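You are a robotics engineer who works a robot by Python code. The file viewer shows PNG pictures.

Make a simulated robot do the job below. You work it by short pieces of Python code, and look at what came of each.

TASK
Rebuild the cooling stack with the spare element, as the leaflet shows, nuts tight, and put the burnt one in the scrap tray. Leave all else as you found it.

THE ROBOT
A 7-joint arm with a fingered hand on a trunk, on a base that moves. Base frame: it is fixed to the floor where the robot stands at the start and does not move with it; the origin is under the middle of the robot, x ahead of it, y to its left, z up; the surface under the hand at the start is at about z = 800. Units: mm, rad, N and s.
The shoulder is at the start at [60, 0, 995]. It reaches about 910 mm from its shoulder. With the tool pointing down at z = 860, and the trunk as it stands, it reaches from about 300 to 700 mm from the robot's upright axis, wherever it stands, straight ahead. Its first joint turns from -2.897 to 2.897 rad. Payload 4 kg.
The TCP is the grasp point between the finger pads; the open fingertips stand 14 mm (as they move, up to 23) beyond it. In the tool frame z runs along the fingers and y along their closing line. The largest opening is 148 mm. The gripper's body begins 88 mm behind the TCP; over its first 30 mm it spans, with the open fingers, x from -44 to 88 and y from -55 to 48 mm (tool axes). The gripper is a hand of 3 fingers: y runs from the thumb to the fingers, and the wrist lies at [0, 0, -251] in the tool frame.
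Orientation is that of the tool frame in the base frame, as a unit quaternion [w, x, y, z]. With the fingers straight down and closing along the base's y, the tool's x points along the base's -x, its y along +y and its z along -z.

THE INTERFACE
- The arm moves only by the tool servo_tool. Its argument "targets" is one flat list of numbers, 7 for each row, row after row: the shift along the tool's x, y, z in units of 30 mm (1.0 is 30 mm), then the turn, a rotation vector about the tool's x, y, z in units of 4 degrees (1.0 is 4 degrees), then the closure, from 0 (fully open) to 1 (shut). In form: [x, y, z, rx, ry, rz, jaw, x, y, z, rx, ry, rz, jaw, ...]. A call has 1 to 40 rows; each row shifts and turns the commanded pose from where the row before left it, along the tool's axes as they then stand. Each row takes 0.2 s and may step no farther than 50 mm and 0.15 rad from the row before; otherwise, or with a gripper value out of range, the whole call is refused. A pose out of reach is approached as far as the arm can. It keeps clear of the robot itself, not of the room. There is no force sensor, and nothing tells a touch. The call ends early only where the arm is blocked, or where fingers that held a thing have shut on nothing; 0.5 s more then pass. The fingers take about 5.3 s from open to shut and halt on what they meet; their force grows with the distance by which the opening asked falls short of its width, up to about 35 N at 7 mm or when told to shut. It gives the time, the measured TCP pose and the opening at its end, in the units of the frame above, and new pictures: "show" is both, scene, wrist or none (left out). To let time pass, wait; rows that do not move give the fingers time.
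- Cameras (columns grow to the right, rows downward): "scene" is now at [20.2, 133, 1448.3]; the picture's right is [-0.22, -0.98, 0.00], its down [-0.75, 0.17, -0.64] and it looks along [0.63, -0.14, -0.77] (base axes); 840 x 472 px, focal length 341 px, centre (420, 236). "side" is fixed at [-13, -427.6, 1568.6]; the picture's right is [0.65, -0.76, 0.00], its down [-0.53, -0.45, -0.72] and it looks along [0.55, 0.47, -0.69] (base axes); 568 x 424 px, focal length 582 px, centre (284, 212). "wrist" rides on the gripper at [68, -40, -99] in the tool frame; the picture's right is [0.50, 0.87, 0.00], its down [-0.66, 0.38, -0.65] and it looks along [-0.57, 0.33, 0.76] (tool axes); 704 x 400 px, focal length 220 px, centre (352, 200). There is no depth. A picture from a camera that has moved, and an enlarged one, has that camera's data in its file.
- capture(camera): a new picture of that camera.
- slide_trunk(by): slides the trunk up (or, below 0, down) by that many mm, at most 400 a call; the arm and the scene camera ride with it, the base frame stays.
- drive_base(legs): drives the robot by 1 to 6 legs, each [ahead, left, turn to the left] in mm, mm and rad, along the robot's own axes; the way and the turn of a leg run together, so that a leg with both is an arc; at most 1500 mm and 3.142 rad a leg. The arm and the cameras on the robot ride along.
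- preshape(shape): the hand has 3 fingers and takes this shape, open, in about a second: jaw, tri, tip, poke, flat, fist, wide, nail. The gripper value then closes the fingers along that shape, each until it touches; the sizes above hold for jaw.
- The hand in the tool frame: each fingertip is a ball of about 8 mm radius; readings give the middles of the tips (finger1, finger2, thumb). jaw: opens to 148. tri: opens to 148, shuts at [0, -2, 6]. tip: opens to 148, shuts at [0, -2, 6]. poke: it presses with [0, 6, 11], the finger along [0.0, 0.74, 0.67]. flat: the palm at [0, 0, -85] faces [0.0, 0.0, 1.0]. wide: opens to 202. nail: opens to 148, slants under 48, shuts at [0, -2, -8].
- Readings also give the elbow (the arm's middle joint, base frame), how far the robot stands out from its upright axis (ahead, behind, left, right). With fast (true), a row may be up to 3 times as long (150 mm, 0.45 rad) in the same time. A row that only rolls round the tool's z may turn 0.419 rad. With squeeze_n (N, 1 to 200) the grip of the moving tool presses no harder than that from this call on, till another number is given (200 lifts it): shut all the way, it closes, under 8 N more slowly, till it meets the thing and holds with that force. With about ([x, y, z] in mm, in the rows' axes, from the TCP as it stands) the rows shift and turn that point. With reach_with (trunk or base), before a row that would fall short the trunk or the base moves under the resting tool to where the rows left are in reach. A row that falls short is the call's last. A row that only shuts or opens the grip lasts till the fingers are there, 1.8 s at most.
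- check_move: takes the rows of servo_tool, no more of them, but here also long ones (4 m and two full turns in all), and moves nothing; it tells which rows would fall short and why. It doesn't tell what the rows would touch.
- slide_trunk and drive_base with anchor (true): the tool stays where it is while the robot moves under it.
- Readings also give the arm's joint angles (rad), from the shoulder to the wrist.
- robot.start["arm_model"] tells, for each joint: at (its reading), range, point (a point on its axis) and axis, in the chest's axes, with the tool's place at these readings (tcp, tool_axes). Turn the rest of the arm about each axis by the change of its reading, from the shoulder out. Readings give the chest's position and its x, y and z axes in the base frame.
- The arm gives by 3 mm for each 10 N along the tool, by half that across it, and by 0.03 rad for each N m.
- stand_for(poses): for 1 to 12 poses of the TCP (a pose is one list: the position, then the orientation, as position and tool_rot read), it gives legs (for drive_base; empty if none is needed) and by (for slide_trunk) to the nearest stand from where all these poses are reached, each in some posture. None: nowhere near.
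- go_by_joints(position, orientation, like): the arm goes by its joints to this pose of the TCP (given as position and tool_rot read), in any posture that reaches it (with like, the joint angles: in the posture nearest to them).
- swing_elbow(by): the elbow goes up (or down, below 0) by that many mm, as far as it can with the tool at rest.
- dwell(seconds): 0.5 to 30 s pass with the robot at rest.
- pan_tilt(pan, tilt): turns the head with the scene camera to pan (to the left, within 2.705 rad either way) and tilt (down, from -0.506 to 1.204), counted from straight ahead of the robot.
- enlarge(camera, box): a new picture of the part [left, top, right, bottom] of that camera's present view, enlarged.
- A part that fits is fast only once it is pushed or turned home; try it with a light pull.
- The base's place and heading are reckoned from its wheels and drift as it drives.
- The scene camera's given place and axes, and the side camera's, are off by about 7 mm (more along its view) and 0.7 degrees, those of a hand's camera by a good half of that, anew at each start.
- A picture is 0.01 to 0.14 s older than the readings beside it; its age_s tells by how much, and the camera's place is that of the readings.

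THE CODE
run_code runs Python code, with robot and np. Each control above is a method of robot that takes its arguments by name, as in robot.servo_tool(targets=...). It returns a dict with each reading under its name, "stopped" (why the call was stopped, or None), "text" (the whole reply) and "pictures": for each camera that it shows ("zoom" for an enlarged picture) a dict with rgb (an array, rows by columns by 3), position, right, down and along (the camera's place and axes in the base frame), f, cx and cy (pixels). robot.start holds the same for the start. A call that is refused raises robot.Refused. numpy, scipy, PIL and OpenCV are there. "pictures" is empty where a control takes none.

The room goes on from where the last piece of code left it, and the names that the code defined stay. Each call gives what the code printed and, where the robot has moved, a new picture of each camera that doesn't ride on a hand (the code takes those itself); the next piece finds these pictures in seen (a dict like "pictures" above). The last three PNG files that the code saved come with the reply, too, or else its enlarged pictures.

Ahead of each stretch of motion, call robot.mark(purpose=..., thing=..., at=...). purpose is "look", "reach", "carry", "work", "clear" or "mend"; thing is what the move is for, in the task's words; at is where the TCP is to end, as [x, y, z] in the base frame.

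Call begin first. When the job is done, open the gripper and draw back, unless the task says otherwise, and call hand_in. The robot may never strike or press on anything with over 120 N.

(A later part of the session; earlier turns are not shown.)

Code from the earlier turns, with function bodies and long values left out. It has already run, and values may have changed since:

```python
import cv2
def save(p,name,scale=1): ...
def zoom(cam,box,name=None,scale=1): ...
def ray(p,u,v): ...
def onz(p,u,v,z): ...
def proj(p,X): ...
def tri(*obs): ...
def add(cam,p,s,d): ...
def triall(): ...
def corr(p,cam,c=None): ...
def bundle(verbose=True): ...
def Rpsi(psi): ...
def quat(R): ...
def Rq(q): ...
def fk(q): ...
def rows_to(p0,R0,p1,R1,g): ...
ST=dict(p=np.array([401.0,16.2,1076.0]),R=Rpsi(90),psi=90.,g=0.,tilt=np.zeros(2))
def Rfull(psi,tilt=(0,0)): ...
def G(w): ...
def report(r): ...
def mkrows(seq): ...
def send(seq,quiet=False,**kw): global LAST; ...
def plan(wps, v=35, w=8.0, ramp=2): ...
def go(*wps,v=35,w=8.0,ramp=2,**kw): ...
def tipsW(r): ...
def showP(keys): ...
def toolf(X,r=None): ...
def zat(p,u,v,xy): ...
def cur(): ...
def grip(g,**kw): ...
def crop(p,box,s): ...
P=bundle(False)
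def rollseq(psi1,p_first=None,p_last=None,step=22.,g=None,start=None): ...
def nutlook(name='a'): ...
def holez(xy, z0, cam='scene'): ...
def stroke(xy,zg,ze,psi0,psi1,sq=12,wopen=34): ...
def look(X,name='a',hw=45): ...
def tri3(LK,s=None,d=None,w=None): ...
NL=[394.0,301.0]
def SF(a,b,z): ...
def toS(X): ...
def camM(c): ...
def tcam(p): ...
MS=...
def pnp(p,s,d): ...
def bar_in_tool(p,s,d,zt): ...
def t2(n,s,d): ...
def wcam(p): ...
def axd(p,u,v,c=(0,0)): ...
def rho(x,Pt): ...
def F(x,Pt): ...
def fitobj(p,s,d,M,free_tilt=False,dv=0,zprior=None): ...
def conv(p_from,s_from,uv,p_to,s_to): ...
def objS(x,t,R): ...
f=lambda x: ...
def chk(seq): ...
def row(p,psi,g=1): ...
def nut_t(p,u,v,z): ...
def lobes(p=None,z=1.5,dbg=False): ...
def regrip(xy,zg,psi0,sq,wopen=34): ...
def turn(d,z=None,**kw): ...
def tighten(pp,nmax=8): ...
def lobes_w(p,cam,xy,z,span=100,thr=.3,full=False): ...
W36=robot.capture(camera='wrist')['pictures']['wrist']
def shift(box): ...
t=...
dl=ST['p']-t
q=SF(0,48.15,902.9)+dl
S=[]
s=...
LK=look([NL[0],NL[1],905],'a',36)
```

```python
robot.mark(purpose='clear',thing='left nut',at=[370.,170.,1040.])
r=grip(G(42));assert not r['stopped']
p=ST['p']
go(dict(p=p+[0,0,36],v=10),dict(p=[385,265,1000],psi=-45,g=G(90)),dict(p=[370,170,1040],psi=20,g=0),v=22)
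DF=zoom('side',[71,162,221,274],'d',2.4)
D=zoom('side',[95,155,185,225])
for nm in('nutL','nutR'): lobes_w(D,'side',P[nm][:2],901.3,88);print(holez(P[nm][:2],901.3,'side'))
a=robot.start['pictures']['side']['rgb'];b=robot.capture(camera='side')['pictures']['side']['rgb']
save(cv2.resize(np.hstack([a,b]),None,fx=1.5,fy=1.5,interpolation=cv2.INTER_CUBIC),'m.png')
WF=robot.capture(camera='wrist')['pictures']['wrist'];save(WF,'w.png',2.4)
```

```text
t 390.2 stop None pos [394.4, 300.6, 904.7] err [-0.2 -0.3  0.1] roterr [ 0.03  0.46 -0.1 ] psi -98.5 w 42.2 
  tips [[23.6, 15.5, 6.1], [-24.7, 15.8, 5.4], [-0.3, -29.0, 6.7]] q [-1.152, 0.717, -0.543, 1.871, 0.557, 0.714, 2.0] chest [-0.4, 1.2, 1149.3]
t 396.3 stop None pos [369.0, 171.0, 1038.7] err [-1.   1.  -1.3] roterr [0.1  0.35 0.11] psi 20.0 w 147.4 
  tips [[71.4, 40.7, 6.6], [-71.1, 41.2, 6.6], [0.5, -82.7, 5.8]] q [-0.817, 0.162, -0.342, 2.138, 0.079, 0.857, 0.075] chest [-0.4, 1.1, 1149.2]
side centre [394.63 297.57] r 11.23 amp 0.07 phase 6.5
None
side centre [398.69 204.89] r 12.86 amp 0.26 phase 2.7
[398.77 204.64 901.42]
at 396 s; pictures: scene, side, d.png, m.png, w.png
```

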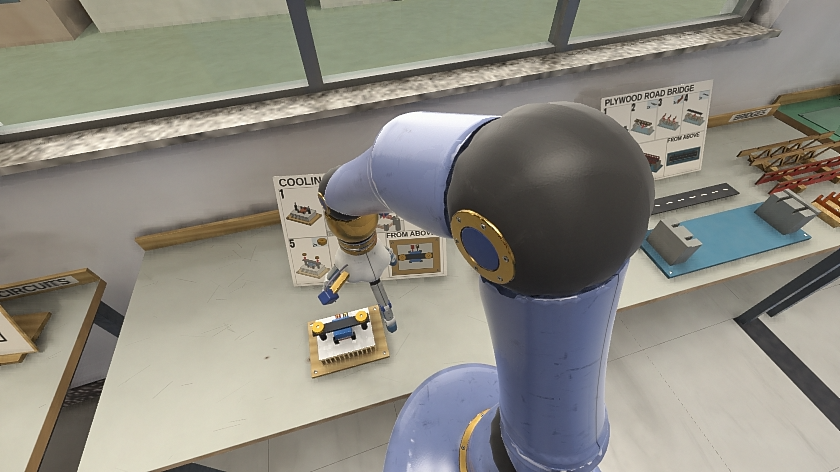

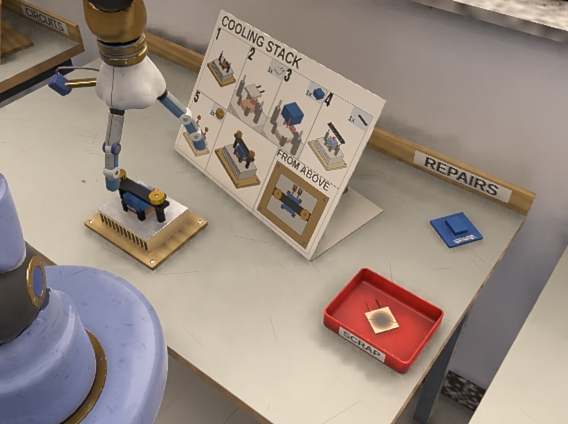

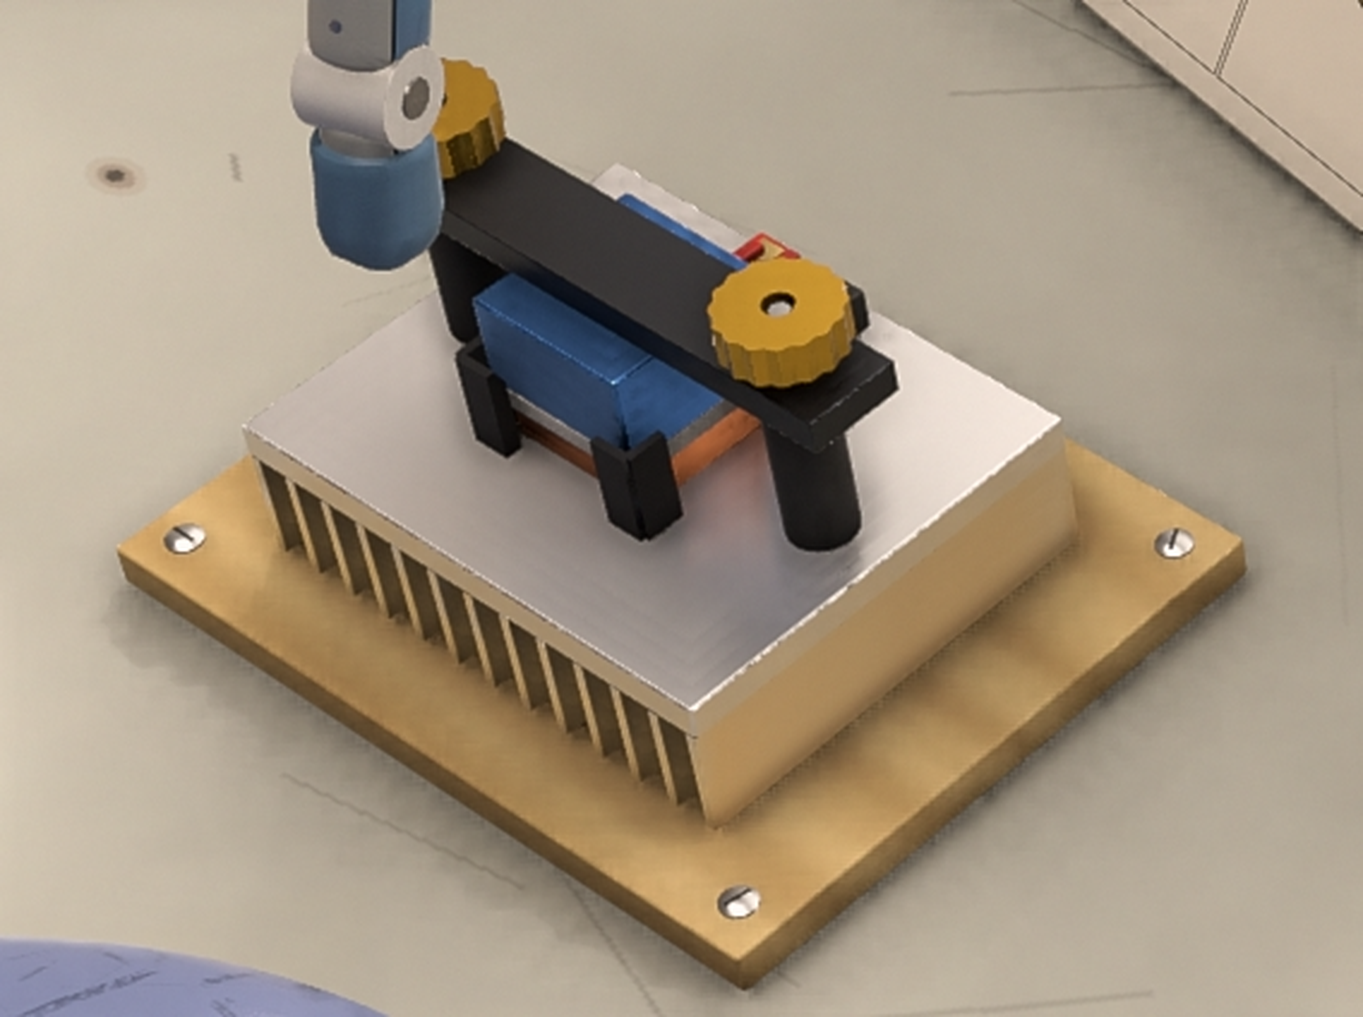

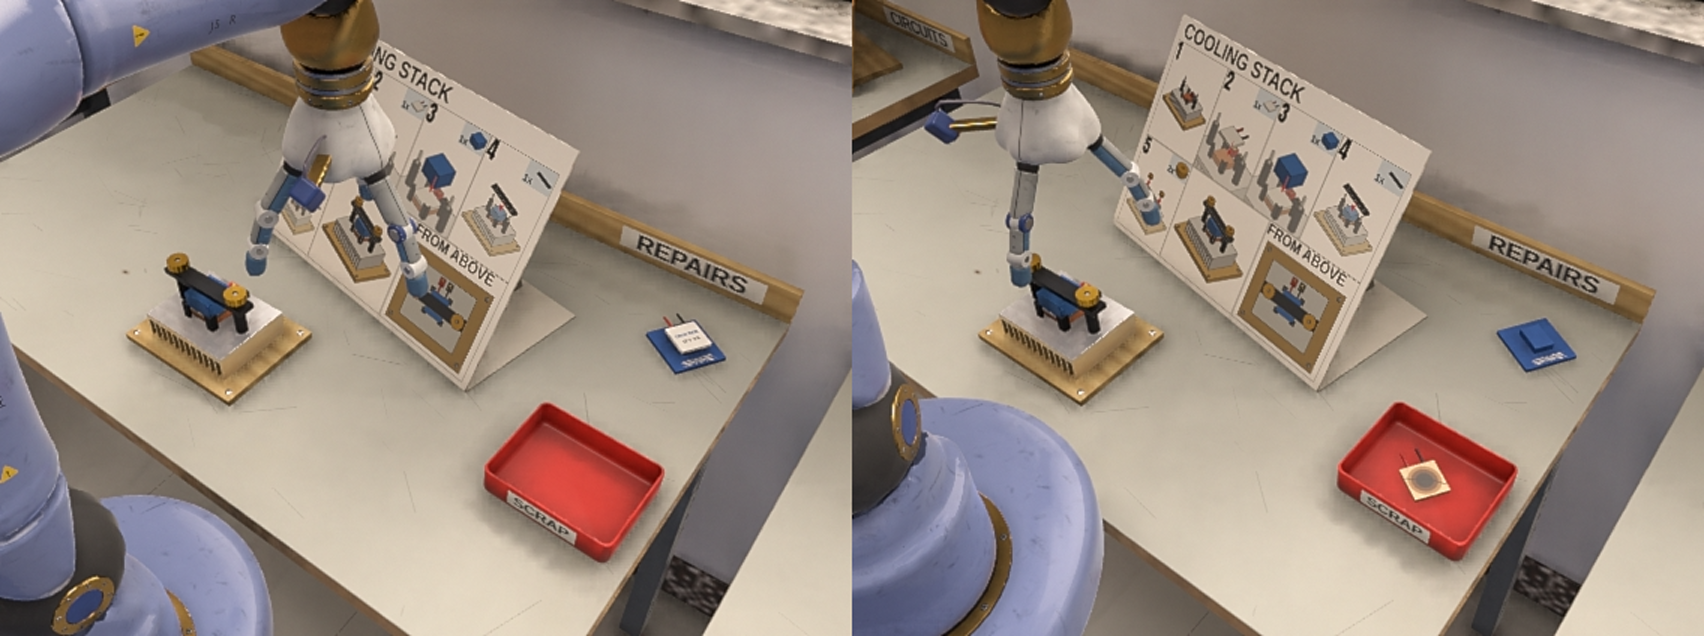

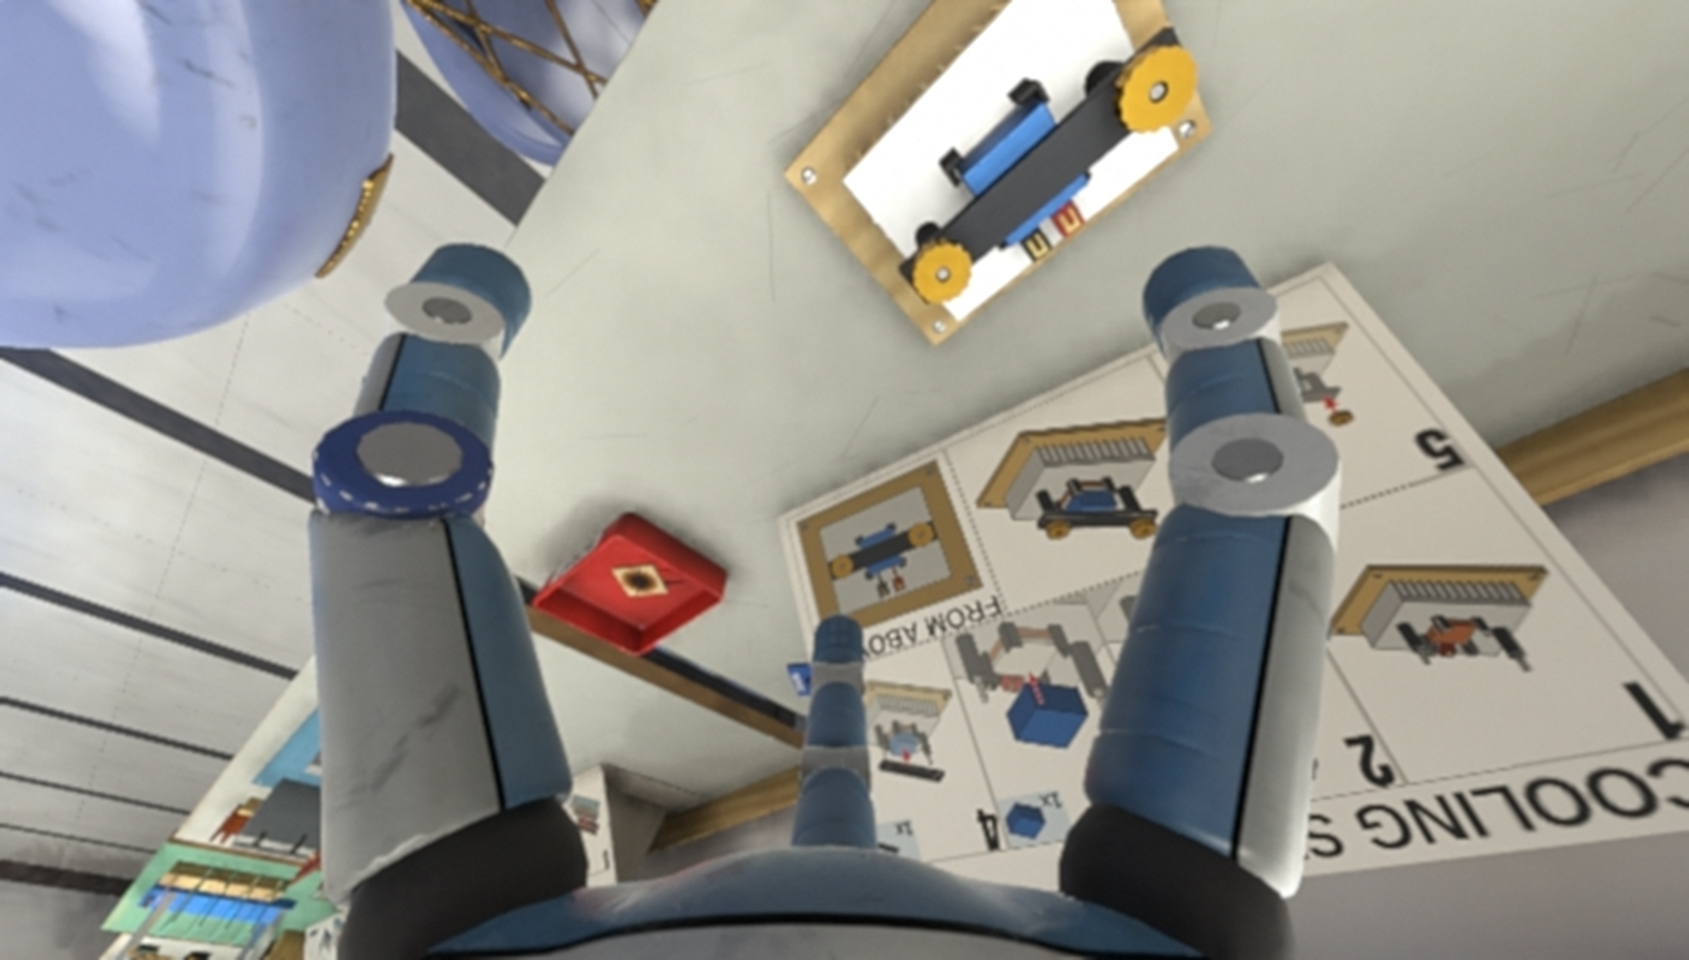

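```python
SFN=zoom('scene',[300,298,400,362],'s',2)
for nm in('nutL','nutR'): lobes_w(SFN,'scene',P[nm][:2],899.8,88);print(holez(P[nm][:2],900,'scene'))
```

```text
scene centre [393.35 300.65] r 12.83 amp 0.28 phase 18.7
[393.71 300.53 899.68]
scene centre [398.47 203.93] r 12.71 amp 0.29 phase 2.6
[398.82 204.11 899.78]
at 396 s; pictures: s.png
```

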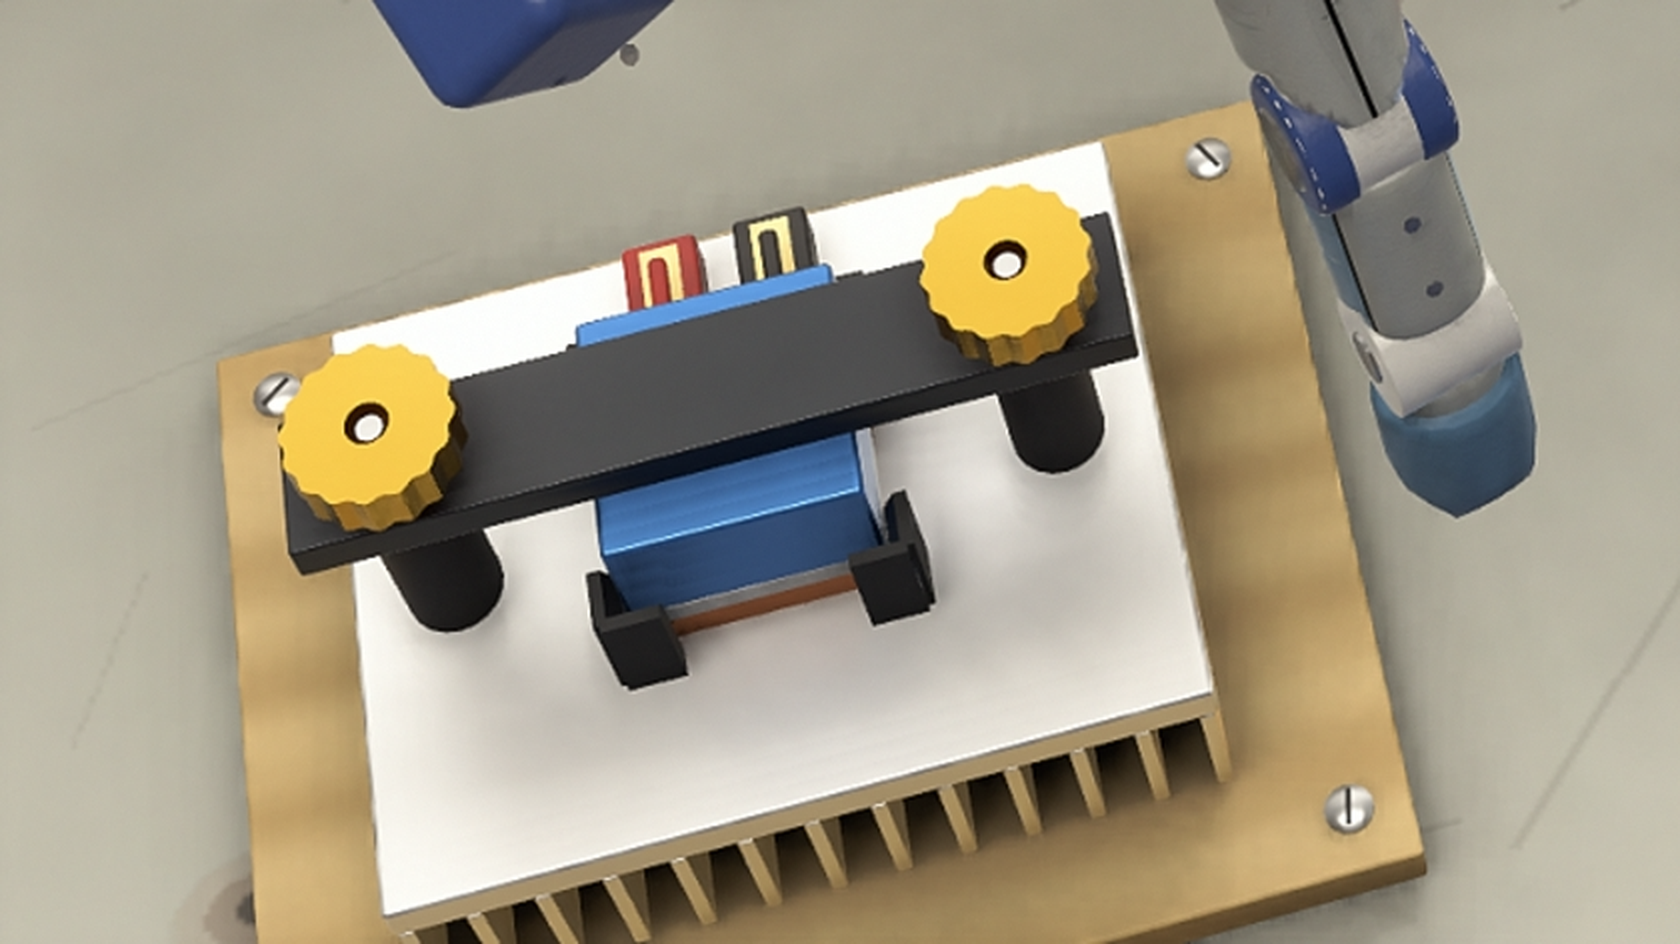

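Request:
hand_in()

```text
Handed in.
```

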